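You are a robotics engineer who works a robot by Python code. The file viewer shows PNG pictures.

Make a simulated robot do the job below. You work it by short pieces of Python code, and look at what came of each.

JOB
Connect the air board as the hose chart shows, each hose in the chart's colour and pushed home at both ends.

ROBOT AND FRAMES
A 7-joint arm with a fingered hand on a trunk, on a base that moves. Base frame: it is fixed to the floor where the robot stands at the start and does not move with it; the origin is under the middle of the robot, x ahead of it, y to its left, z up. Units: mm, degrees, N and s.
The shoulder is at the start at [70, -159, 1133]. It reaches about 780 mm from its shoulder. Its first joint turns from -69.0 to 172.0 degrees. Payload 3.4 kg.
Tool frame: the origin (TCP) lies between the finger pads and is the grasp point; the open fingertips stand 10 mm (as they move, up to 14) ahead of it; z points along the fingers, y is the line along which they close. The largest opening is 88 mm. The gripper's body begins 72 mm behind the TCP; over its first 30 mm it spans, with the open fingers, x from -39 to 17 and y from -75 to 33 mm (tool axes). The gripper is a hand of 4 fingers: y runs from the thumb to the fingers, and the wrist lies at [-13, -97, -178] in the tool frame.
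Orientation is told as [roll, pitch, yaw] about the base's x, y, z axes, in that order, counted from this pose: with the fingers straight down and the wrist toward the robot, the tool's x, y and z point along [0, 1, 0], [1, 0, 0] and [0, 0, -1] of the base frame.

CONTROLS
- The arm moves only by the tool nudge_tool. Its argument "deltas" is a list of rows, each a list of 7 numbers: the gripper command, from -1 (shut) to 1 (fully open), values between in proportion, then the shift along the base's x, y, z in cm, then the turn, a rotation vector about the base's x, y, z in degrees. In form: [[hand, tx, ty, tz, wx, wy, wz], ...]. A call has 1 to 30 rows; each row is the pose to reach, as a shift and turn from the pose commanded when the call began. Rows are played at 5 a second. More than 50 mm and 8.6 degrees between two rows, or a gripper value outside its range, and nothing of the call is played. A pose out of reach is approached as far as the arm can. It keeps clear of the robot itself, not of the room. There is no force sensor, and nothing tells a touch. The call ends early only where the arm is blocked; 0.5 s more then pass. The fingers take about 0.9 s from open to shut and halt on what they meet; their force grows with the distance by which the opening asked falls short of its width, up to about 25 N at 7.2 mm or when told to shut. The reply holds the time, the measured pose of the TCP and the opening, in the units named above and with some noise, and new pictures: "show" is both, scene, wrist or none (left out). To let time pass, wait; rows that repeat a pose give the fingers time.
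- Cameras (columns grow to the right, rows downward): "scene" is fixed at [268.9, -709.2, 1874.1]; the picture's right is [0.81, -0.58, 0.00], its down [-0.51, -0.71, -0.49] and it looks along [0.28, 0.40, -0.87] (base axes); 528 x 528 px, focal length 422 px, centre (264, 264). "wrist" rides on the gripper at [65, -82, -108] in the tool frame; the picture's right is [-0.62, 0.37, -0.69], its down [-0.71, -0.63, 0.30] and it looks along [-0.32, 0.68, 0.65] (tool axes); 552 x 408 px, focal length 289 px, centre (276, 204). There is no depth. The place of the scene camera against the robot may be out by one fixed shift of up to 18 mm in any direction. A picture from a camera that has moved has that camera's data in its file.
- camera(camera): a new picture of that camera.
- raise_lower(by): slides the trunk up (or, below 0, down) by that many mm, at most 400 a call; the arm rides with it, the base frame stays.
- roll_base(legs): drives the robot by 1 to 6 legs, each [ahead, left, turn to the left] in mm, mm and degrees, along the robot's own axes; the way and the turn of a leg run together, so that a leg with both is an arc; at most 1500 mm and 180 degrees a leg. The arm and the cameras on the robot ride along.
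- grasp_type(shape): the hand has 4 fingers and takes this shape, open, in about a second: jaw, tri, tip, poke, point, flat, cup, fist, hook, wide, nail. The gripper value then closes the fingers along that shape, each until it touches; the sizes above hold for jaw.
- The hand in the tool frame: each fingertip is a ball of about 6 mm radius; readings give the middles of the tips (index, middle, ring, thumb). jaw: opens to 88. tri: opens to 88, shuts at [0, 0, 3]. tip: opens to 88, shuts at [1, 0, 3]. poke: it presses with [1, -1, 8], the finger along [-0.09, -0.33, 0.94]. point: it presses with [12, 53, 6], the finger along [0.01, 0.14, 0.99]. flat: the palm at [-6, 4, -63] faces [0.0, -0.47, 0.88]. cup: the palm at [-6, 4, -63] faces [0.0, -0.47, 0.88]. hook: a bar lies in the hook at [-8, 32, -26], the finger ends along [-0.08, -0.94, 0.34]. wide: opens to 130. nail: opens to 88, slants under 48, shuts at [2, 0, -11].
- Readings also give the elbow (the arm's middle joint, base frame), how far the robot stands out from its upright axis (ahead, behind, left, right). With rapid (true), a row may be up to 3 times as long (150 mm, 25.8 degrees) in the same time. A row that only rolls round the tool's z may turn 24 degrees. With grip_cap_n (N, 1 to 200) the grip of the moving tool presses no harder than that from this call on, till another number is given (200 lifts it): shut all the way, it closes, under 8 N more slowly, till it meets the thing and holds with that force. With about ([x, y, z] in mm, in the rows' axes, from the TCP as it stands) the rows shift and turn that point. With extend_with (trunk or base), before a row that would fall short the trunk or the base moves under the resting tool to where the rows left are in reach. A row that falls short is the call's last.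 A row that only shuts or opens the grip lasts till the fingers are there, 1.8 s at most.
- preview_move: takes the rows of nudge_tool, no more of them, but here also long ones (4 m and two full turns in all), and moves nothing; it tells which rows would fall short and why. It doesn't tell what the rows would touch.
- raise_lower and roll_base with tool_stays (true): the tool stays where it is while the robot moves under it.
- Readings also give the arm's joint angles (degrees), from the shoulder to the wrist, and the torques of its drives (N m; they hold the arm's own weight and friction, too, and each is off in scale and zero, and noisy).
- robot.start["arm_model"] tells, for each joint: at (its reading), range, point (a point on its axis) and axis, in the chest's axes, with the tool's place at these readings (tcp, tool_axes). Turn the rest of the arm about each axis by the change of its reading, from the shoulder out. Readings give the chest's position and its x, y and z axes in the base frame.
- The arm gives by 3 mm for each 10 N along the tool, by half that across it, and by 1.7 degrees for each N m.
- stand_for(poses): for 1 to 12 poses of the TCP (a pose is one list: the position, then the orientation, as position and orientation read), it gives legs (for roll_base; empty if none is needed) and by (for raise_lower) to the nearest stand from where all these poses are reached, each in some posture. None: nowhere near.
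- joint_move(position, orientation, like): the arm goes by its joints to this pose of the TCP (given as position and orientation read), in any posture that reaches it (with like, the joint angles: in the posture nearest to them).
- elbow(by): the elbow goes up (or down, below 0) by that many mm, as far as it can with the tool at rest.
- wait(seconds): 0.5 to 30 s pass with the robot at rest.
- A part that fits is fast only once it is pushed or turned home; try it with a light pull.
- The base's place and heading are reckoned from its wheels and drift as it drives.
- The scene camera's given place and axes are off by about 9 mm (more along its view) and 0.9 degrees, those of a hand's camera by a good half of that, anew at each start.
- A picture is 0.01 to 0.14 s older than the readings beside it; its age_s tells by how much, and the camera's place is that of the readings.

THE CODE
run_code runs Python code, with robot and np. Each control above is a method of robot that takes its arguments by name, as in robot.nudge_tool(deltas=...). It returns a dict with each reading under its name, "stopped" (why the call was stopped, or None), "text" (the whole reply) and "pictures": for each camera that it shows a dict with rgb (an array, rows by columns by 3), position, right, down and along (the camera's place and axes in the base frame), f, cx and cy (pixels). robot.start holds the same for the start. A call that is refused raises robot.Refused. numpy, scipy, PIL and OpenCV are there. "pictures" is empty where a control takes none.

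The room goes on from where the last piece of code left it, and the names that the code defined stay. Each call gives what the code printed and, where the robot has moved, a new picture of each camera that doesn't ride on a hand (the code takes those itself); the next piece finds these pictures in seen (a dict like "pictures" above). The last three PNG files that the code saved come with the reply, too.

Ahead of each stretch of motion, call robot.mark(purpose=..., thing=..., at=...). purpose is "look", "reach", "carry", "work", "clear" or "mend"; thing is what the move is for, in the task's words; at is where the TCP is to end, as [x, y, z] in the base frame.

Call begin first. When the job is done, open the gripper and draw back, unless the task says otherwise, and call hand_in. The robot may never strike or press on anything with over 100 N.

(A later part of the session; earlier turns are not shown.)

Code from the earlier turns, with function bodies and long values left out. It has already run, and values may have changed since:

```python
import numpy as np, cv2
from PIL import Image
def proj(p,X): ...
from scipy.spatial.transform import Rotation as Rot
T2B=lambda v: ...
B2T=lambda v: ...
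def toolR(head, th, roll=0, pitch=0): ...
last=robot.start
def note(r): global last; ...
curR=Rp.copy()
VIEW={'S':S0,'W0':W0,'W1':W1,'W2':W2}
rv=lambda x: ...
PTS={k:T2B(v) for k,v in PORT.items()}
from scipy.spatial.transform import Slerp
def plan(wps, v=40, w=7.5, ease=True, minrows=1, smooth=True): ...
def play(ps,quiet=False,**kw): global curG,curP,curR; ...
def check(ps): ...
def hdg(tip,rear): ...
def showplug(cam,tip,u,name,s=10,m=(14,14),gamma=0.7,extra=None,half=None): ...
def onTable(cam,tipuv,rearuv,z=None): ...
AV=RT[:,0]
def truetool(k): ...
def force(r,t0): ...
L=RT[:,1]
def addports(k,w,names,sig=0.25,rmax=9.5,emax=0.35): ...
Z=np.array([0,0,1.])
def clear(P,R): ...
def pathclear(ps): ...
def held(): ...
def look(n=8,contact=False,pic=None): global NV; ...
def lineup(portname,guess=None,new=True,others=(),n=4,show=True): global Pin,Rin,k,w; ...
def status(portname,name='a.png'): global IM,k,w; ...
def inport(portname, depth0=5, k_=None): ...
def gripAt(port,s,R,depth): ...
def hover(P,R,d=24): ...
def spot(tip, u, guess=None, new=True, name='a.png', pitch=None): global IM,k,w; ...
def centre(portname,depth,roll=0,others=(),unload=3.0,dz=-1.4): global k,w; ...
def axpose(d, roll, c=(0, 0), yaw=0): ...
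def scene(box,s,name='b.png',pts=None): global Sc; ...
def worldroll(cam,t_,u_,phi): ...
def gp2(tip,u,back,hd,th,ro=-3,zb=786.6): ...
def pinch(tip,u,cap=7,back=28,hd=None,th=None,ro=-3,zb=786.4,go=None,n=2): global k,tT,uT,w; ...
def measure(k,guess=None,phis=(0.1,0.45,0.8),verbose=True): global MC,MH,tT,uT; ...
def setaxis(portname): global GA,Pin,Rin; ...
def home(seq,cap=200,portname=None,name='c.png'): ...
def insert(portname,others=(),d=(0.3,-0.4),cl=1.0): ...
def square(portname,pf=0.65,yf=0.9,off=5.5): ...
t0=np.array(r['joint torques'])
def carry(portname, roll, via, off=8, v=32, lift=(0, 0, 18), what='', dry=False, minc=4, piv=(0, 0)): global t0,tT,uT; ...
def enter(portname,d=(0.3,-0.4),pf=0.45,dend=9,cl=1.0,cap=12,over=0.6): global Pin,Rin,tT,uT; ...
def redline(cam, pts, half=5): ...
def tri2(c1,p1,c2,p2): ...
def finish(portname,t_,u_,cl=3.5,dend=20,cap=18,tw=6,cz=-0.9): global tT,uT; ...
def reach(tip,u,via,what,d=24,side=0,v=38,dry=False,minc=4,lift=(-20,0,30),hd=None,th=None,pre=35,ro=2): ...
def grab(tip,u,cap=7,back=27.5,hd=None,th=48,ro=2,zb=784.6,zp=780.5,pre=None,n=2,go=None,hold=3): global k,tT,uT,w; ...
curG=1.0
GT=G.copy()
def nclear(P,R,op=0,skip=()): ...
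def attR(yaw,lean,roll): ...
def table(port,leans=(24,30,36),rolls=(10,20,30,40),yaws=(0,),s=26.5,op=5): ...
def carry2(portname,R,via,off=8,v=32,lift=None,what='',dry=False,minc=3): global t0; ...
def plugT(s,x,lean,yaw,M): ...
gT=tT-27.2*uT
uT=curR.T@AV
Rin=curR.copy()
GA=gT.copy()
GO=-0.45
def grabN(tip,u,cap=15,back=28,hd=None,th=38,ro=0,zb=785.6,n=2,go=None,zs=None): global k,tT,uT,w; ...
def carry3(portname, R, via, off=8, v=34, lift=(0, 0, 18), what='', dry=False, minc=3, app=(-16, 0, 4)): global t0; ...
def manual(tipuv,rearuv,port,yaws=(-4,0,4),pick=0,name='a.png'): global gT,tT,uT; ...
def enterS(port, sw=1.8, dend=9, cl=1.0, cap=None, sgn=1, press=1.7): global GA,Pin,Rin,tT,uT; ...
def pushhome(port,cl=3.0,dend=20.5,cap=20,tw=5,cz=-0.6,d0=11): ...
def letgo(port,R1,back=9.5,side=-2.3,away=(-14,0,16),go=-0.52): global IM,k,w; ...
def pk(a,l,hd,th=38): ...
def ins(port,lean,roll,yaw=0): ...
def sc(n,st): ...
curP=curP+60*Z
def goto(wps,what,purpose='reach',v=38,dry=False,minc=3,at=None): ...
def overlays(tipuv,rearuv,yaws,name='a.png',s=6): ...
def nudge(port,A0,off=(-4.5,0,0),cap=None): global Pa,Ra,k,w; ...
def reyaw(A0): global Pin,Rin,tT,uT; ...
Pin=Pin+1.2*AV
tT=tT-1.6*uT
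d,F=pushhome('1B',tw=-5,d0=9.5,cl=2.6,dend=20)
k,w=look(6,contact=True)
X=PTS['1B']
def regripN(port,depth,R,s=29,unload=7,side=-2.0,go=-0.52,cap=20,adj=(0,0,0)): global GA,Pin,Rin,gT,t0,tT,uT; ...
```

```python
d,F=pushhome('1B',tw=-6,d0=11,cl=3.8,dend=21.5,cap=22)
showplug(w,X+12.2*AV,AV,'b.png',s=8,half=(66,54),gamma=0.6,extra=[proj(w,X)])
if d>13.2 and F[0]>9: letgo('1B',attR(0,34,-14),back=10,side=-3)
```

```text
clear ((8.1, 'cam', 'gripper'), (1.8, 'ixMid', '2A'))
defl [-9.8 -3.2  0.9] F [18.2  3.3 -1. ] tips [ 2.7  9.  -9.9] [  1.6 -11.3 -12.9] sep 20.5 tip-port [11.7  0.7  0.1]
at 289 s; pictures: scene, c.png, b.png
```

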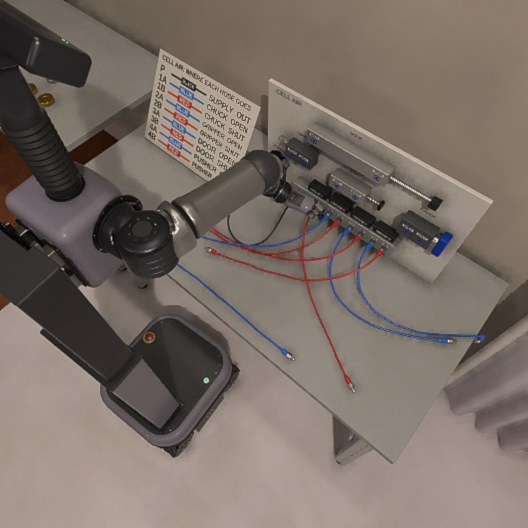

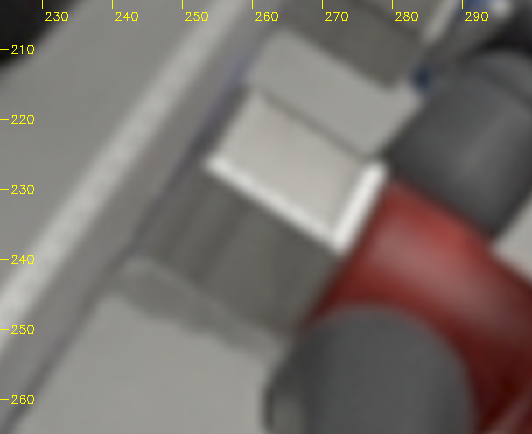

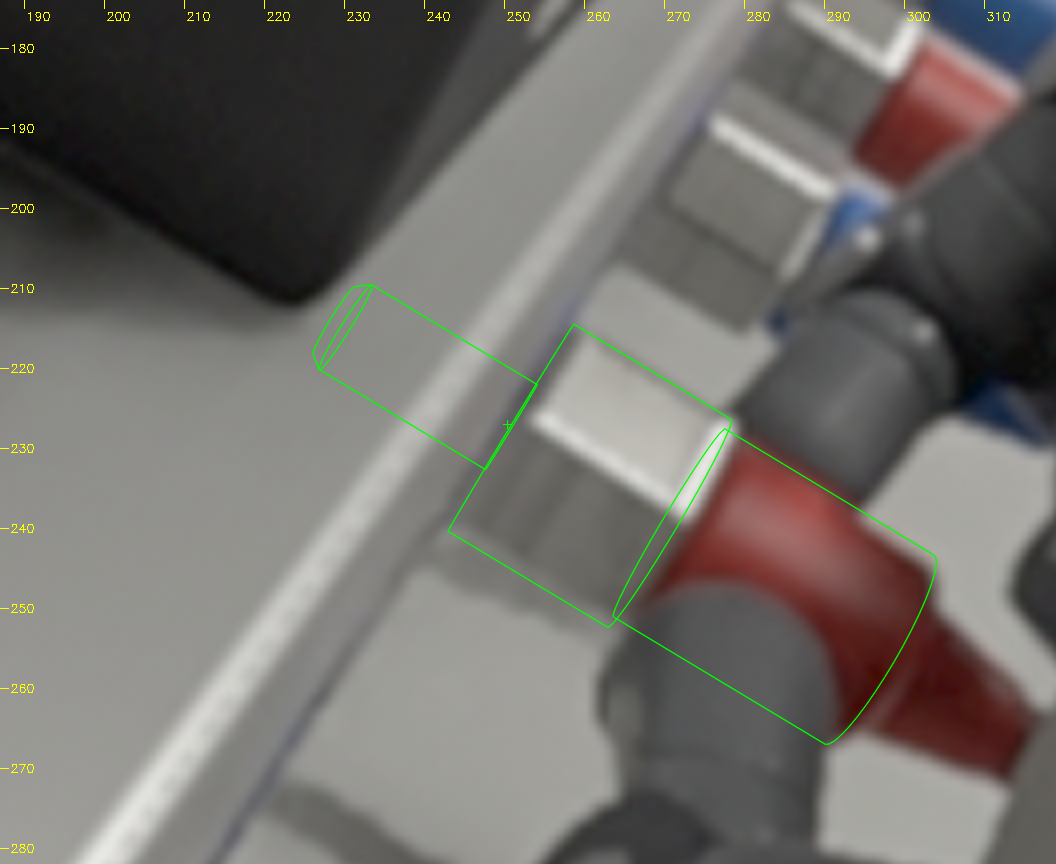

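```python
letgo('1B',attR(0,34,-14),back=10.5,side=-3)
scene((100,150,420,420),3.4,'b.png')
print('entry');table('1A',leans=(26,31),rolls=(-4,2,8),s=39)
print('home on taper');table('1A',leans=(28,),rolls=(-4,2,8),s=42)
addports(k,w,['1A']);print(B2T(PTS['1A']),B2T(PTS['P']))
```

```text
entry
0 26 -4 (-3.6, 'cam', 'gripper') (-6.0, 'thIP', 'P') (-8.5, 'thIP', 'P') every row is in reach
0 26 2 (-4.9, 'cam', 'gripper') (-5.7, 'ixMid', '1B') (-6.6, 'ixMid', '1B') every row is in reach
0 26 8 (-4.9, 'cam', 'gripper') (-8.0, 'ixMid', '1B') (-9.2, 'ixMid', '1B') every row is in reach
0 31 -4 (6.3, 'cam', 'gripper') (-6.2, 'thIP', 'P') (-8.8, 'thIP', 'P') every row is in reach
0 31 2 (5.8, 'cam', 'gripper') (-6.0, 'ixMid', '1B') (-7.0, 'ixMid', '1B') every row is in reach
0 31 8 (5.8, 'cam', 'gripper') (-8.0, 'ixMid', '1B') (-9.2, 'ixMid', '1B') every row is in reach
home on taper
0 28 -4 (3.1, 'cam', 'gripper') (-6.1, 'thIP', 'P') (-8.6, 'thIP', 'P') every row is in reach
0 28 2 (2.4, 'cam', 'gripper') (-5.9, 'ixMid', '1B') (-6.8, 'ixMid', '1B') every row is in reach
0 28 8 (2.4, 'cam', 'gripper') (-8.0, 'ixMid', '1B') (-9.2, 'ixMid', '1B') every row is in reach
1A [ 2.5 -3.9] 0.68 skip; 
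[ 792.88585722 -334.04327656  851.86969595] [ 793.09415936 -294.96241003  851.89314443]
at 290 s; pictures: scene, a.png, b.png
```

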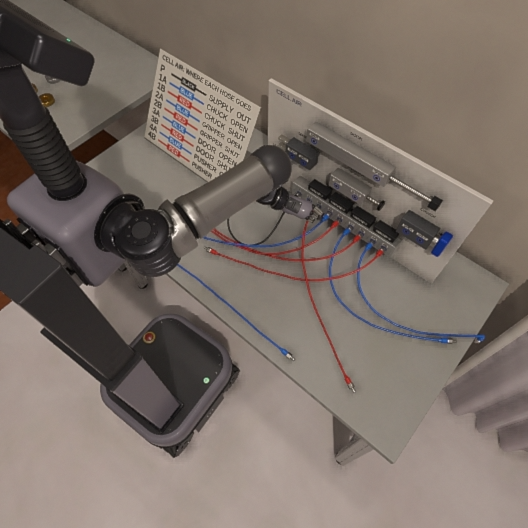

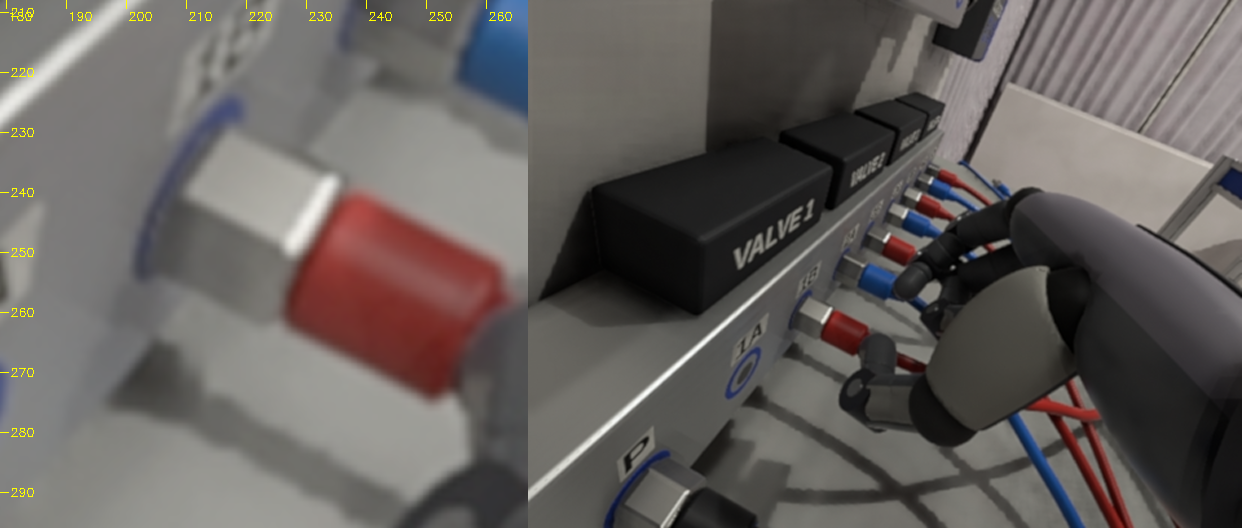

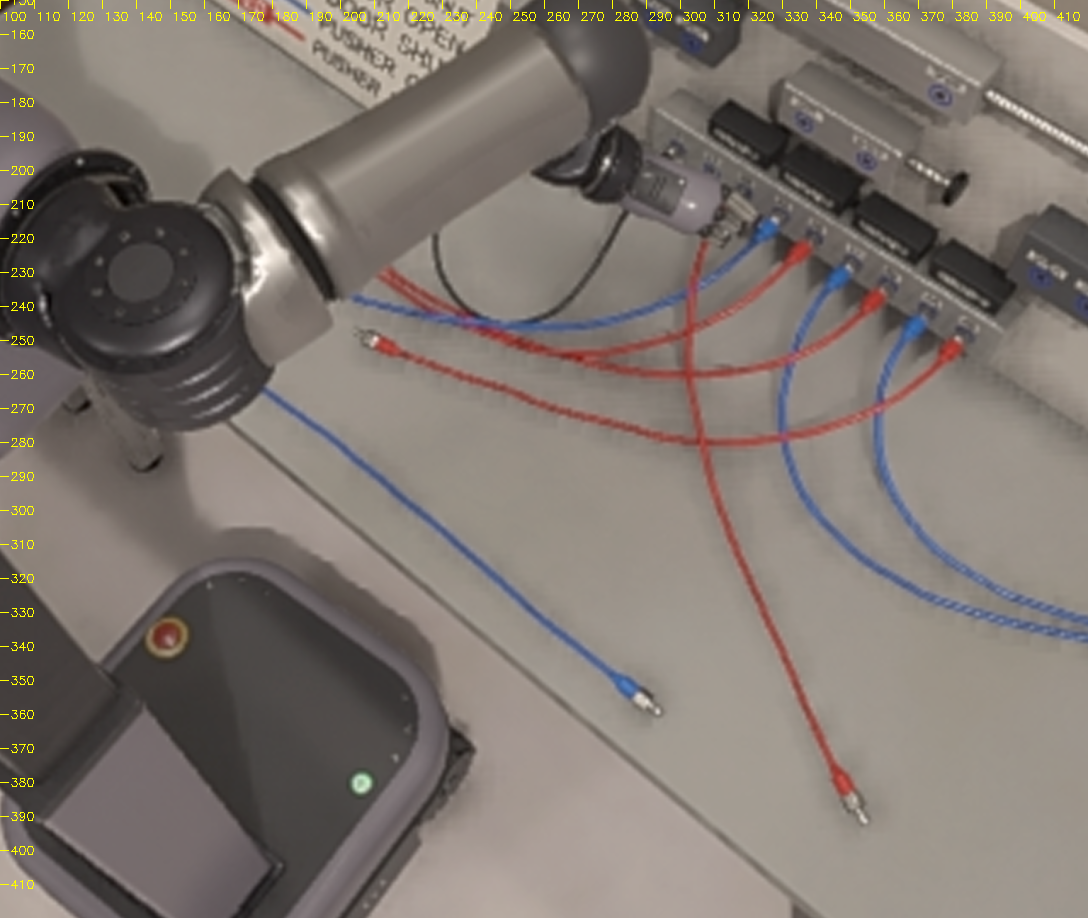

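```python
G=GT.copy();GOFF=np.array([0.3,0.3,2.5])
tip=T2B([400,-10,787.6]);u=T2B([0,1,0.])
P,R=gp2(tip,u,27,90,52.5,2);Ph=hover(P,R,26)+5*Z
wps=[(curP+T2B([-30,4,18]),toolR(6,36,-10),curG),(T2B([600,-220,880]),toolR(45,44,-3),GO),(T2B([450,-85,835]),toolR(82,51,1),GO),(Ph,R,GO)]
goto(wps,'left plug of the blue hose for 1A',at=P,v=42)
r=note(robot.grasp_type(shape='tip'));curG=1.0;SHAPE='tip'
k,w=look(6);Image.fromarray(cv2.resize(w['rgb'],None,fx=2,fy=2,interpolation=cv2.INTER_CUBIC)).save('b.png');print(proj(w,tip),proj(w,tip-38*u))
```

```text
15 rows (43.5, 'cam', 'gripper') (17.1, 'thTip', '1B') every row is in reach
t 294.5 tcp [400.5 -59.  809.6] err [0.2 0.8 1.1] 0.3 gap 24.1 q [73, -9, 18, 124, -20, 96, 25]
[199.4284194  252.75903024] [254.84155289 269.21877272]
at 295 s; pictures: scene, b.png
```

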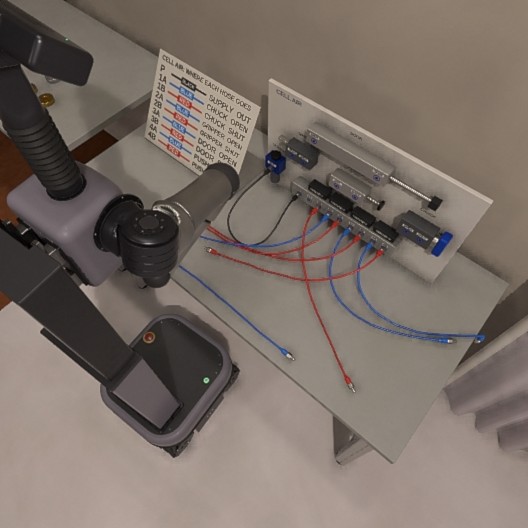

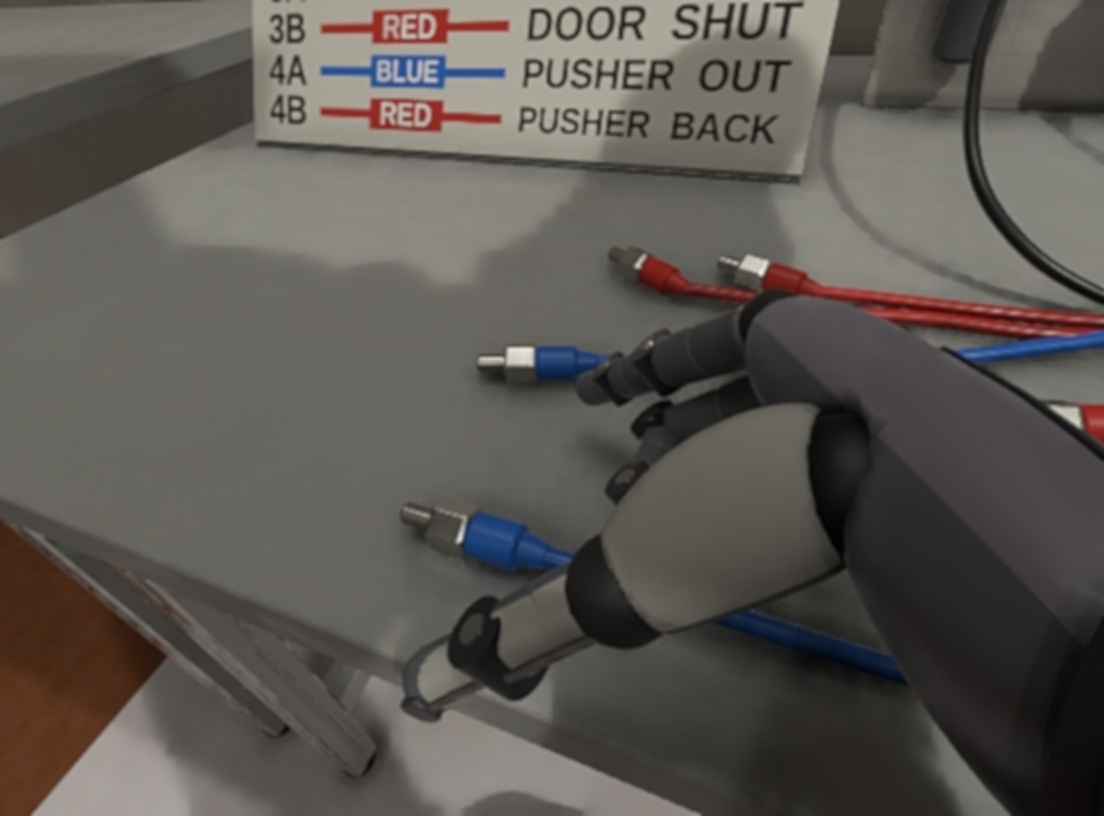

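```python
FREE={}
for nm,a,b in [('b2F',(238.5,181),(290,181.5)),('r3F',(306,125),(334,139)),('r4F',(360,131),(398,139.5))]:
    t_,u_=onTable(w,a,b);FREE[nm]=(t_,u_);print(nm,B2T(t_).round(0),round(hdg(t_,t_-u_)))
tip,u=onTable(w,(202,256),(262,275));tip,u=spot(tip,u,new=False)
P,R=gp2(tip,u,27.3,hdg(tip,tip-u),52.5,2,784.8);P=P+R[:,1]*1.0
r=play([(hover(P,R,20)+3*Z,R,0.3),(hover(P,R,11)+3*Z,R,-0.25),(P+6*Z,R,GO),(P+3*Z,R,GO),(P,R,GO),(P,R,-1)],quiet=True,grip_cap_n=7)
k,w=look(4,contact=True);Pa,Ra=truetool(k);f=np.array(r['fingertips'])
print('defl',B2T(Pa-curP).round(1),'ball z',[round(float((Pa+Ra@f[i])[2]),1) for i in range(4)])
uT=Ra.T@u;uT[1]=0;uT/=np.linalg.norm(uT);tT=(f[0]+f[3])/2+[0,.6,0]+27.3*uT;Pa,Ra,w=measure(k)
showplug(w,Pa+Ra@tT,Ra@uT,'b.png',s=8,half=(60,48))
```

```text
b2F [471.  -1. 788.] 105
r3F [569. -26. 788.] 59
r4F [570. -79. 788.] 78
plug [398.4 -13.1 787.6] hd 88.0 moved [-0.  -0.2  0. ] fit 0.16 pitch -0.2
defl [ 0.2 -0.1  2.8] ball z [787.8, 812.4, 804.4, 789.3]
t 297.7 fit 0.16 dir [0.054 0.993 0.101] s 29.5 axis above tips -1.1 lean 46.6 tips [1.3 9.8 2.5] [  1.4 -12.    1.4]
at 298 s; pictures: scene, a.png, b.png
```

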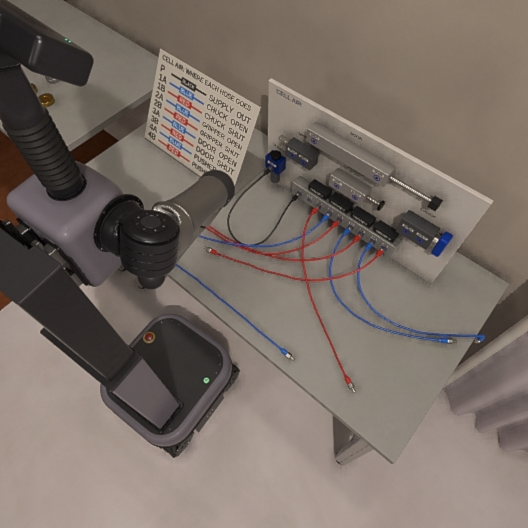

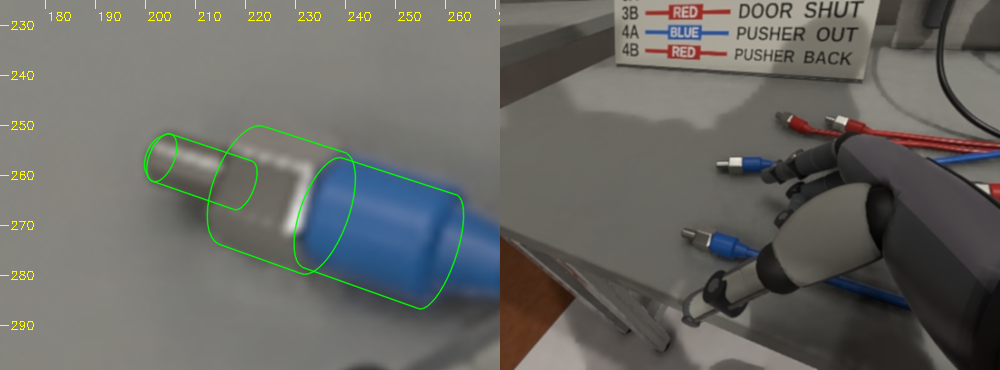

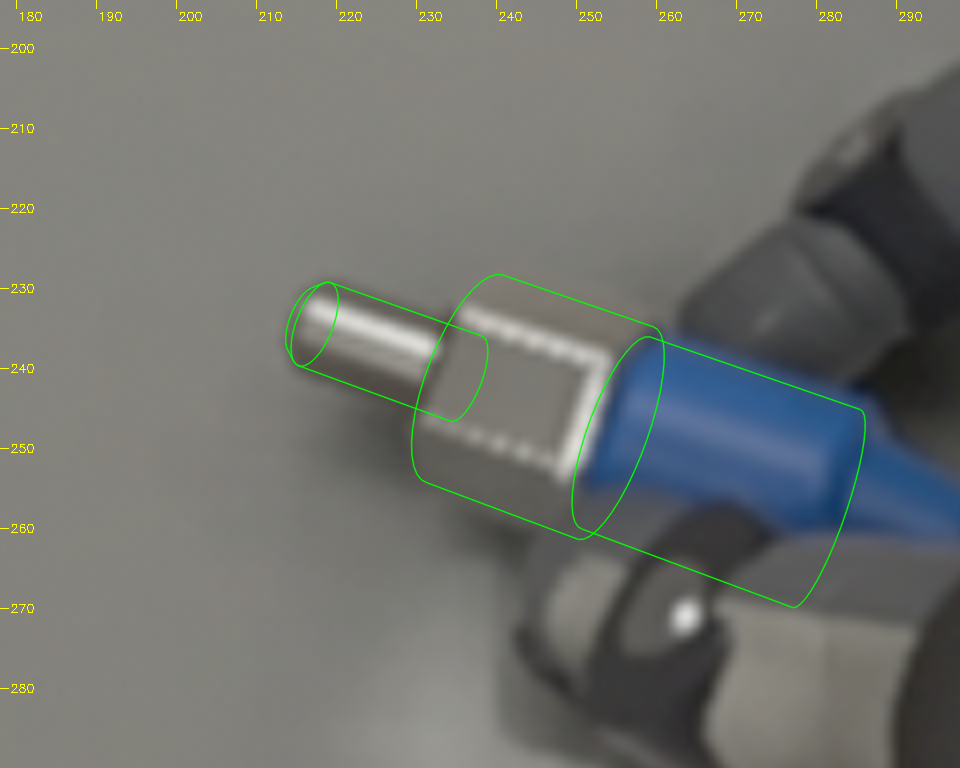

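```python
def carry3(portname,R,via,off=8,v=34,wr=7.5,lift=(0,0,18),what='',dry=False,minc=3,app=(-16,0,4)):
    global t0
    P=PTS[portname]-off*AV-R@tT
    wps=([] if lift is None else [(curP+T2B(lift),curR,-1)])+[(T2B(p),Rv,-1) for p,Rv in via]+[(P+T2B(app),R,-1),(P,R,-1)]
    ps=plan(wps,v=v,w=wr);c=pathclear(ps);c2=min(nclear(p,r) for p,r,g in ps);t=check(ps);print(len(ps),'rows',c,c2,t)
    if dry: return ps
    assert c[0]>minc and c2[0]>-1.5 and 'fall short' not in t
    robot.mark(purpose='carry',thing=what,at=[float(x) for x in P])
    r=play(ps);t0=np.array(r['joint torques']);print('held' if held() else 'LOST')
carry3('1A',attR(0,41,0),[([470,-95,862],toolR(74,55,0)),([600,-220,902],toolR(42,56,0)),([700,-318,884],toolR(11,47,0))],lift=(5,-4,20),v=46,wr=8.3,what='blue hose plug to 1A',app=(-14,2,6))
assert held()
lineup('1A',n=3);Image.open('a.png').save('b.png')
Pa,Ra=truetool(k);e=B2T(Pa+Ra@tT-PTS['1A']);f=np.array(VIEW[k]['read']['fingertips']);gT=tT-((tT-(f[0]+f[3])/2)@uT)*uT
if MC<0.3 and np.hypot(e[1],e[2])<9 and (Ra@uT)@AV>0.97:
    enterS('1A',sw=1.3,press=1.5,cl=0.9,dend=8.8,cap=8)
```

```text
14 rows (46.6, 'cam', 'gripper') (8.2, 'ixDIP', '1B') every row is in reach
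t 301.8 tcp [ 752.6 -335.1  856.1] err [-0.8 -1.1 -0.3] 0.4 gap 12.8 q [93, 28, 40, 95, 44, 80, 20]
held
1A [-0.4 -0.9] 0.08 ; 
t 301.8 fit 0.28 dir [0.977 0.01  0.212] s 30.5 axis above tips -1.1 lean 28.8 tips [-0.3 10.7  3.6] [  0.  -11.9   1.8]
tip-port [-8.5  0.4  7. ] port [ 792.9 -334.1  851.9]
clear (3.8, 'ixDIP', '1B')
defl [-1.7 -2.  -0.7] F [ 3.1  0.3 -2.4] tips [0.7 8.4 2.5] [-0.1 -8.9  2.6] sep 17.3 tip-port [ 7.8 -1.1  0.1]
304.1
at 304 s; pictures: scene, b.png, c.png, a.png
```

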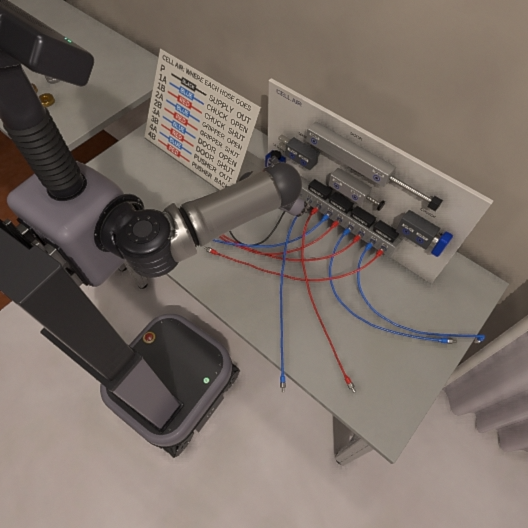

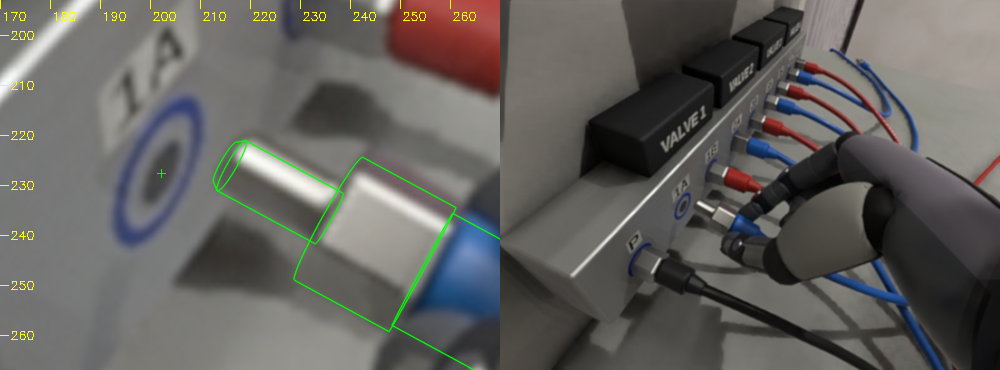

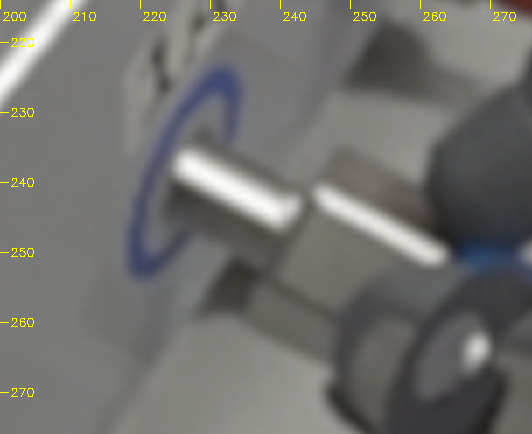

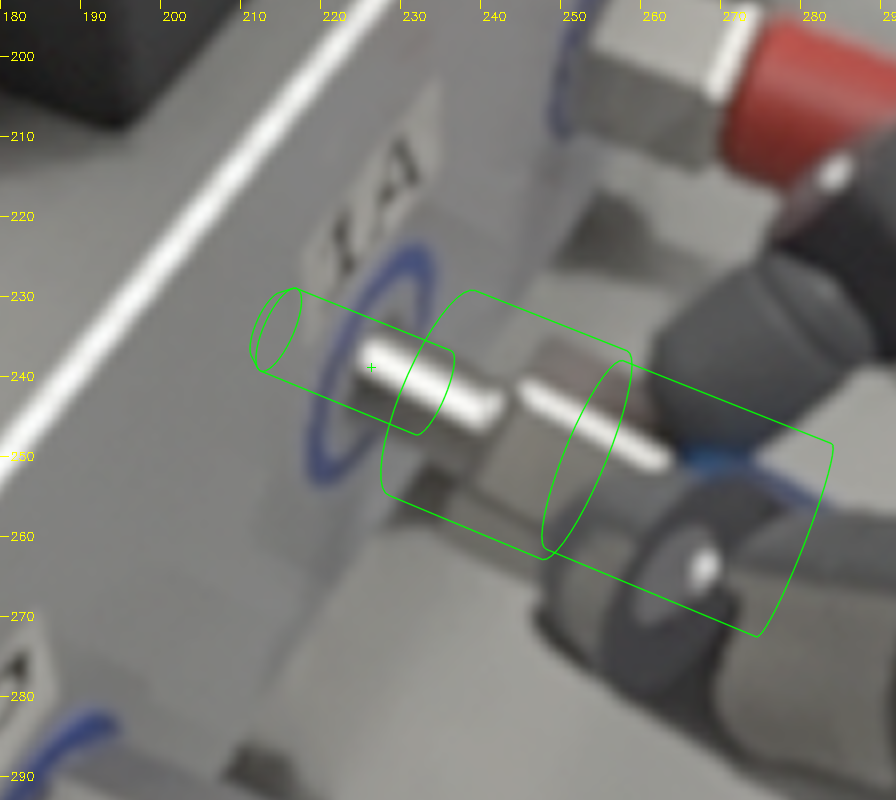

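```python
X=PTS['1A'];Rn=attR(0,43,-5);Pn=X+T2B([-25.3,-0.6,-5.6])-Rn@G;print(clear(Pn,Rn),nclear(Pn,Rn,5.5))
robot.mark(purpose='mend',thing='grip the blue plug in 1A anew',at=[float(x) for x in Pn])
P0=curP.copy()
play([(P0+T2B([-1.5,-1,0]),curR,-0.54),((P0+Pn)/2+T2B([-1,-.5,0]),Rn,-0.54),(Pn,Rn,-0.54)],quiet=True)
k,w=look(6);addports(k,w,['1A']);Pa,Ra=truetool(k);print(last['clock'],B2T(Pa+Ra@G-X).round(1),last['fingertips'])
u0=rv(L*-12)@AV
showplug(w,X+2.7*u0,u0,'a.png',s=8,extra=[proj(w,X)],half=(62,48))
Image.fromarray(cv2.resize(w['rgb'],None,fx=1.5,fy=1.5,interpolation=cv2.INTER_CUBIC)).save('b.png')
```

```text
(38.9, 'cam', 'gripper') (-2.1, 'thIP', 'P')
1A [7.8 2.7] 0.05 skip; 
305.6 [-25.6  -1.3  -5.7] [[0.4, 14.1, 3.5], [-6.5, -1.9, -46.8], [-21.3, -5.2, -51.6], [0.0, -15.0, 2.4]]
at 306 s; pictures: scene, a.png, b.png
```

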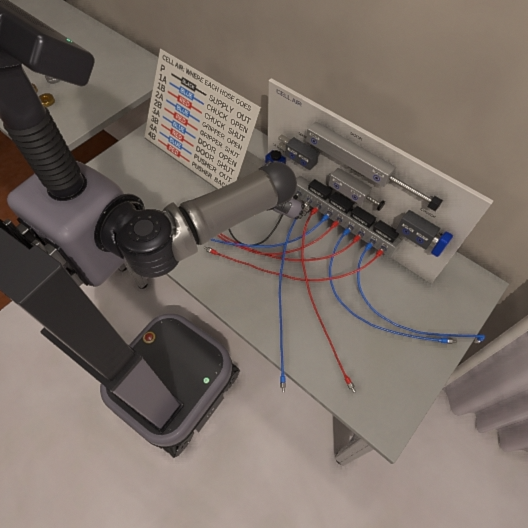

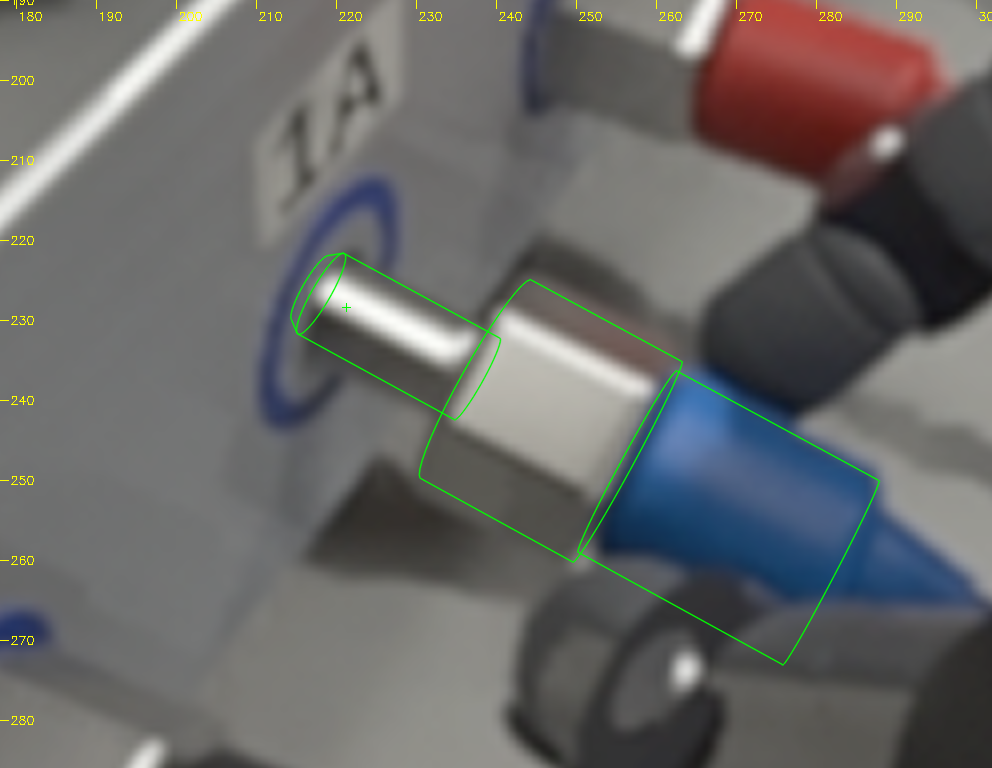

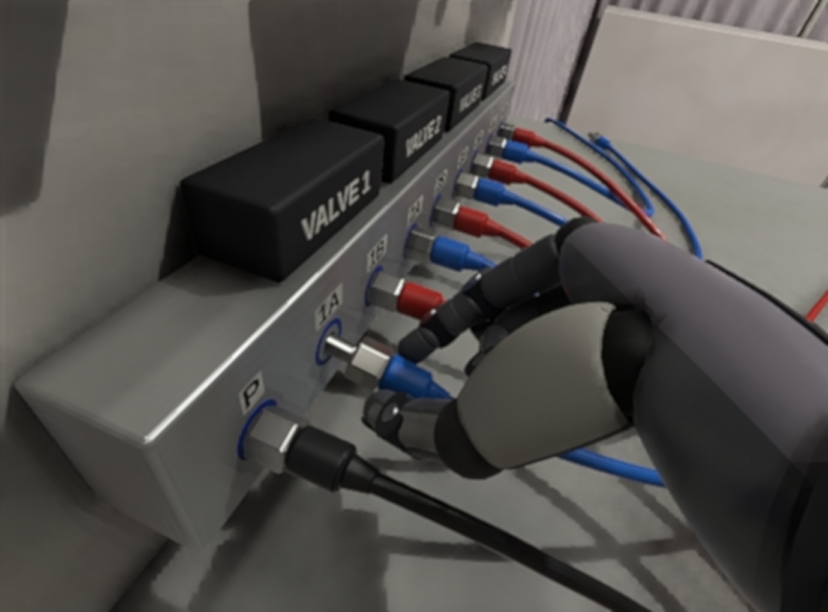

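```python
t_,u_=inport('1A',2.7)
r=play([(curP+T2B([0.3,0.8,-0.9]),curR,-0.56),(curP+T2B([0.3,0.8,-0.9]),curR,-1)],quiet=True,grip_cap_n=6.5);t0=np.array(r['joint torques'])
k,w=look(4,contact=True);Pa,Ra=truetool(k);tT=Ra.T@(t_-Pa);uT=Ra.T@u_;Pa,Ra,w=measure(k);print(B2T(Pa+Ra@tT-X).round(1),B2T(Pa+Ra@G-X).round(1))
showplug(w,Pa+Ra@tT,Ra@uT,'a.png',s=8,extra=[proj(w,X)],half=(62,48))
```

```text
fit 0.3 depth 3.2 dir [0.972 0.074 0.223] across [ 0.2 -1.3  1.1] s 29.6 axis-tips [-0.2 -2.3  1.6] tips-port [-25.3  -0.9  -6.4]
t 306.8 fit 0.34 dir [0.964 0.079 0.252] s 29.5 axis above tips 2.5 lean 27.8 tips [ 0.8 11.2  2.7] [-0.2 -9.6  1.7]
[0.9 0.7 3.6] [-26.8  -0.4  -6.4]
at 307 s; pictures: scene, a.png
```

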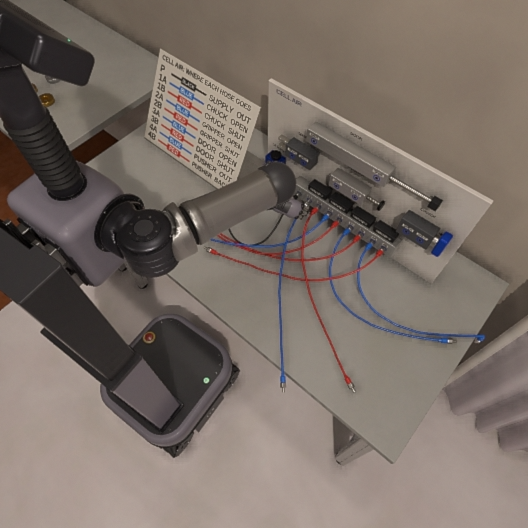

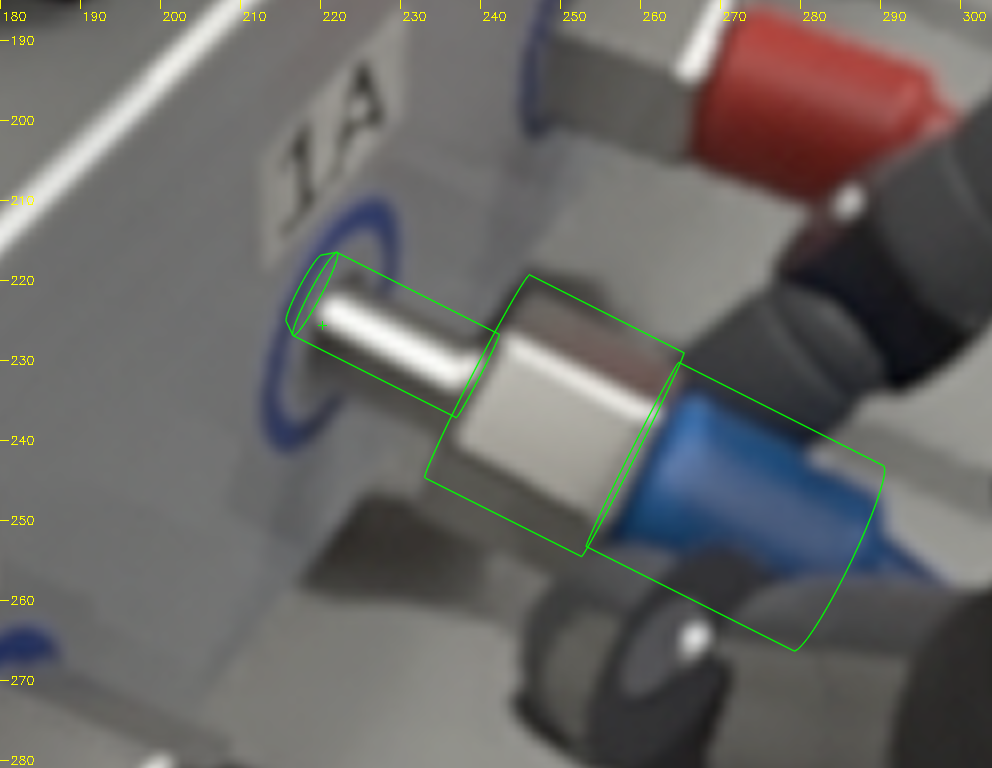

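```python
Pa,Ra=truetool(k);f=np.array(last['fingertips']);gT=(f[0]+f[3])/2+[0,.6,0];GA=gT.copy();s=29.3
Rin=rv(L*7)@curR;uT=Rin.T@AV;tT=gT+s*uT;Pin=X+T2B([0.3,0,-0.3])-Rin@tT;print(B2T(Pa+Ra@gT-X).round(1),B2T(curP+curR@gT-X).round(1),clear(Pin+15*AV,Rin),nclear(Pin+14*AV,Rin))
sl=Slerp([0,1],Rot.from_matrix([curR,Rin]));P0=curP.copy();P1=Pin+4.6*AV
robot.mark(purpose='work',thing='push the blue plug home in port 1A',at=[float(x) for x in Pin+13*AV])
play([((P0+P1)/2+0.4*AV,sl(.5).as_matrix(),-1),(P1+0.3*Z,Rin,-1),axpose(7,0,(.7,.2)),axpose(9.5,0,(1.3,-.1))],quiet=True,grip_cap_n=14)
status('1A','c.png');t_,u_=inport('1A',6);showplug(w,t_,u_,'a.png',s=8,extra=[proj(w,X)],half=(62,48))
```

```text
[-26.9  -1.8  -6.2] [-25.1  -1.2  -6.4] (12.2, 'cam', 'gripper') (1.8, 'thIP', 'P')
defl [-2.4 -3.5  0.7] F [ 5.6  2.  -0.1] tips [ 0.1 10.9  3.1] [-1.1 -9.2  2.1] sep 20.2 tip-port [ 7.4 -2.4  0.2]
fit 0.33 depth 6.0 dir [0.993 0.059 0.103] across [-0.   0.4 -0.3] s 28.4 axis-tips [ 0.2  0.8 -2.1] tips-port [-22.4  -1.7  -0.5]
at 308 s; pictures: scene, c.png, a.png
```

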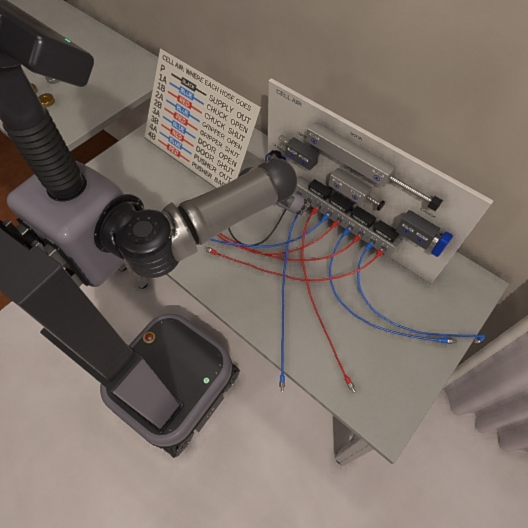

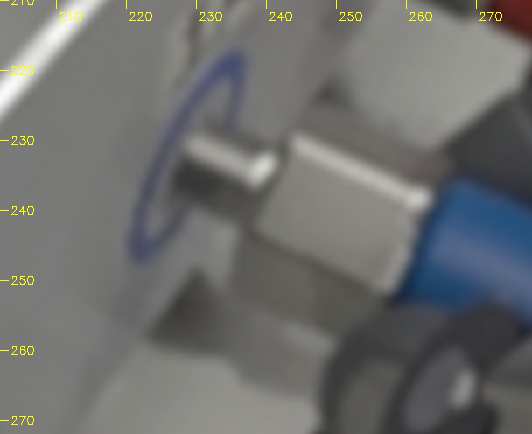

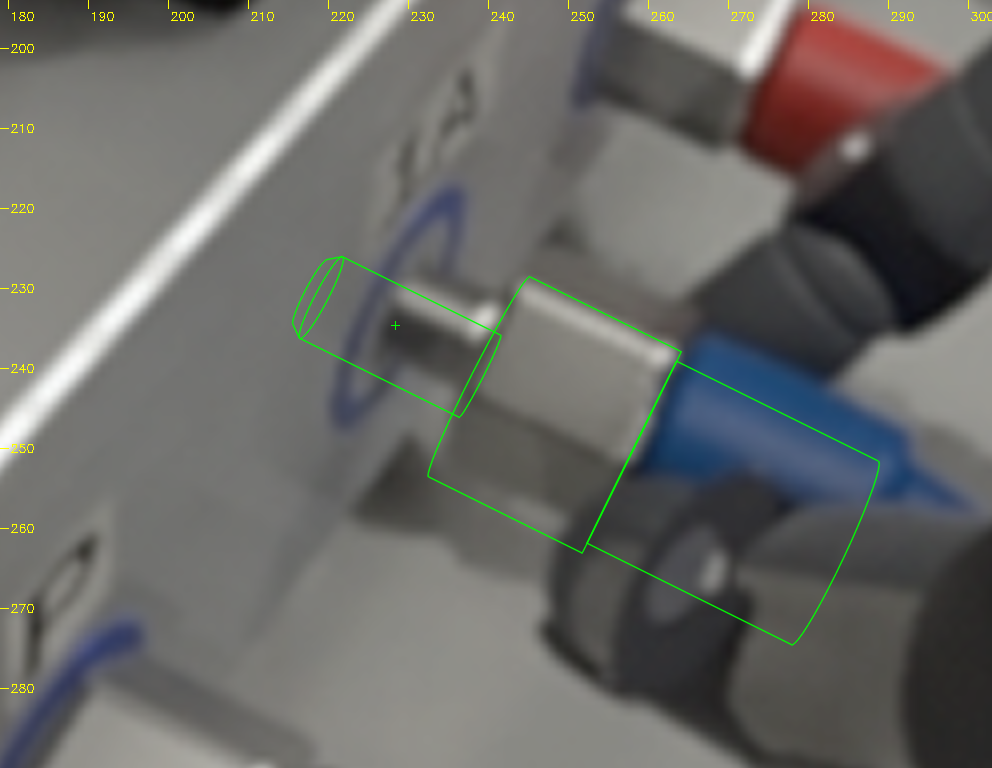

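```python
tT=tT-1.4*uT
home([(11.5,0,2.7,-.3),(13.5,0,3.1,-.4),(15.5,6,3.5,-.6),(17,0,3.8,-.7),(18.5,-6,4.2,-.8),(20,0,4.6,-.9),(21.5,0,4.9,-.9)],cap=21,portname='1A')
showplug(w,X+12.2*AV,AV,'a.png',s=8,extra=[proj(w,X)],half=(62,48))
```

```text
defl [-7.2 -3.6 -0.3] F [12.   5.5 -1.7] tips [ 0.4 11.7  2.5] [-0.1 -7.1  1. ] sep 18.9 tip-port [13.1  1.1 -1.7]
at 310 s; pictures: scene, c.png, a.png
```

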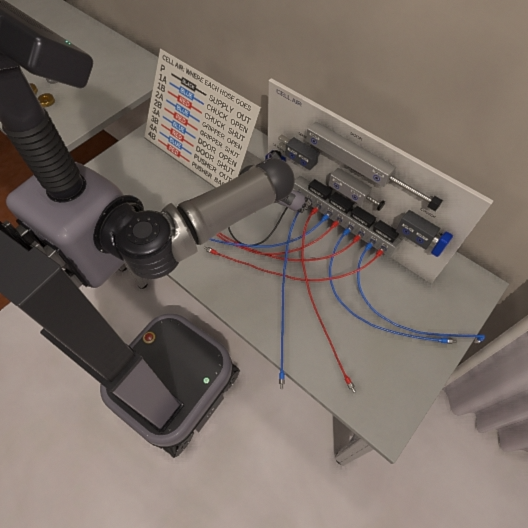

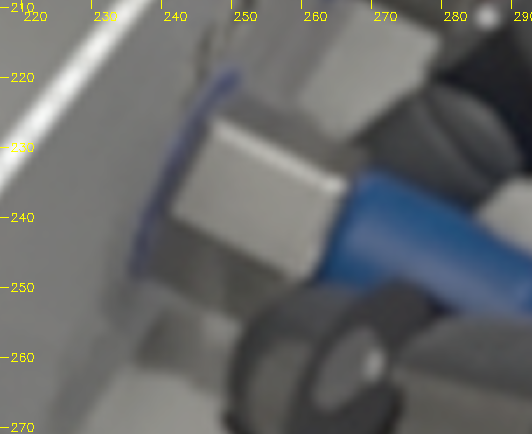

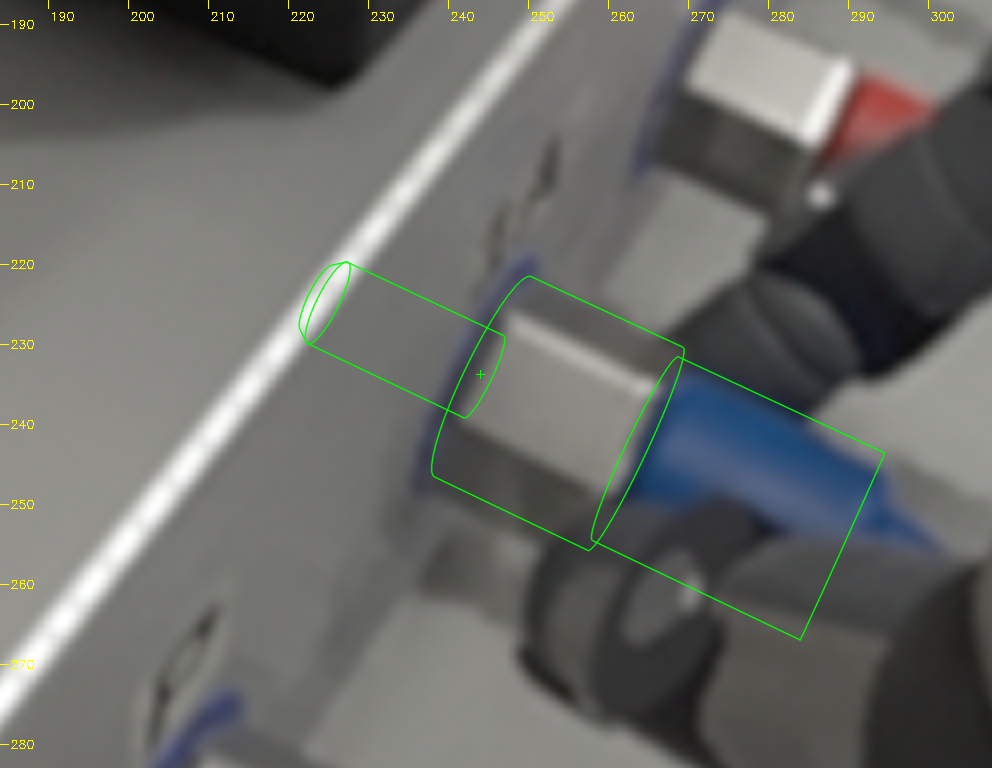

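```python
letgo('1A',attR(0,38,-3),back=9.5,side=-4,away=(-12,0,20),go=-0.54)
scene((140,150,500,450),3.2,'b.png')
```

```text
at 311 s; pictures: scene, a.png, b.png
```

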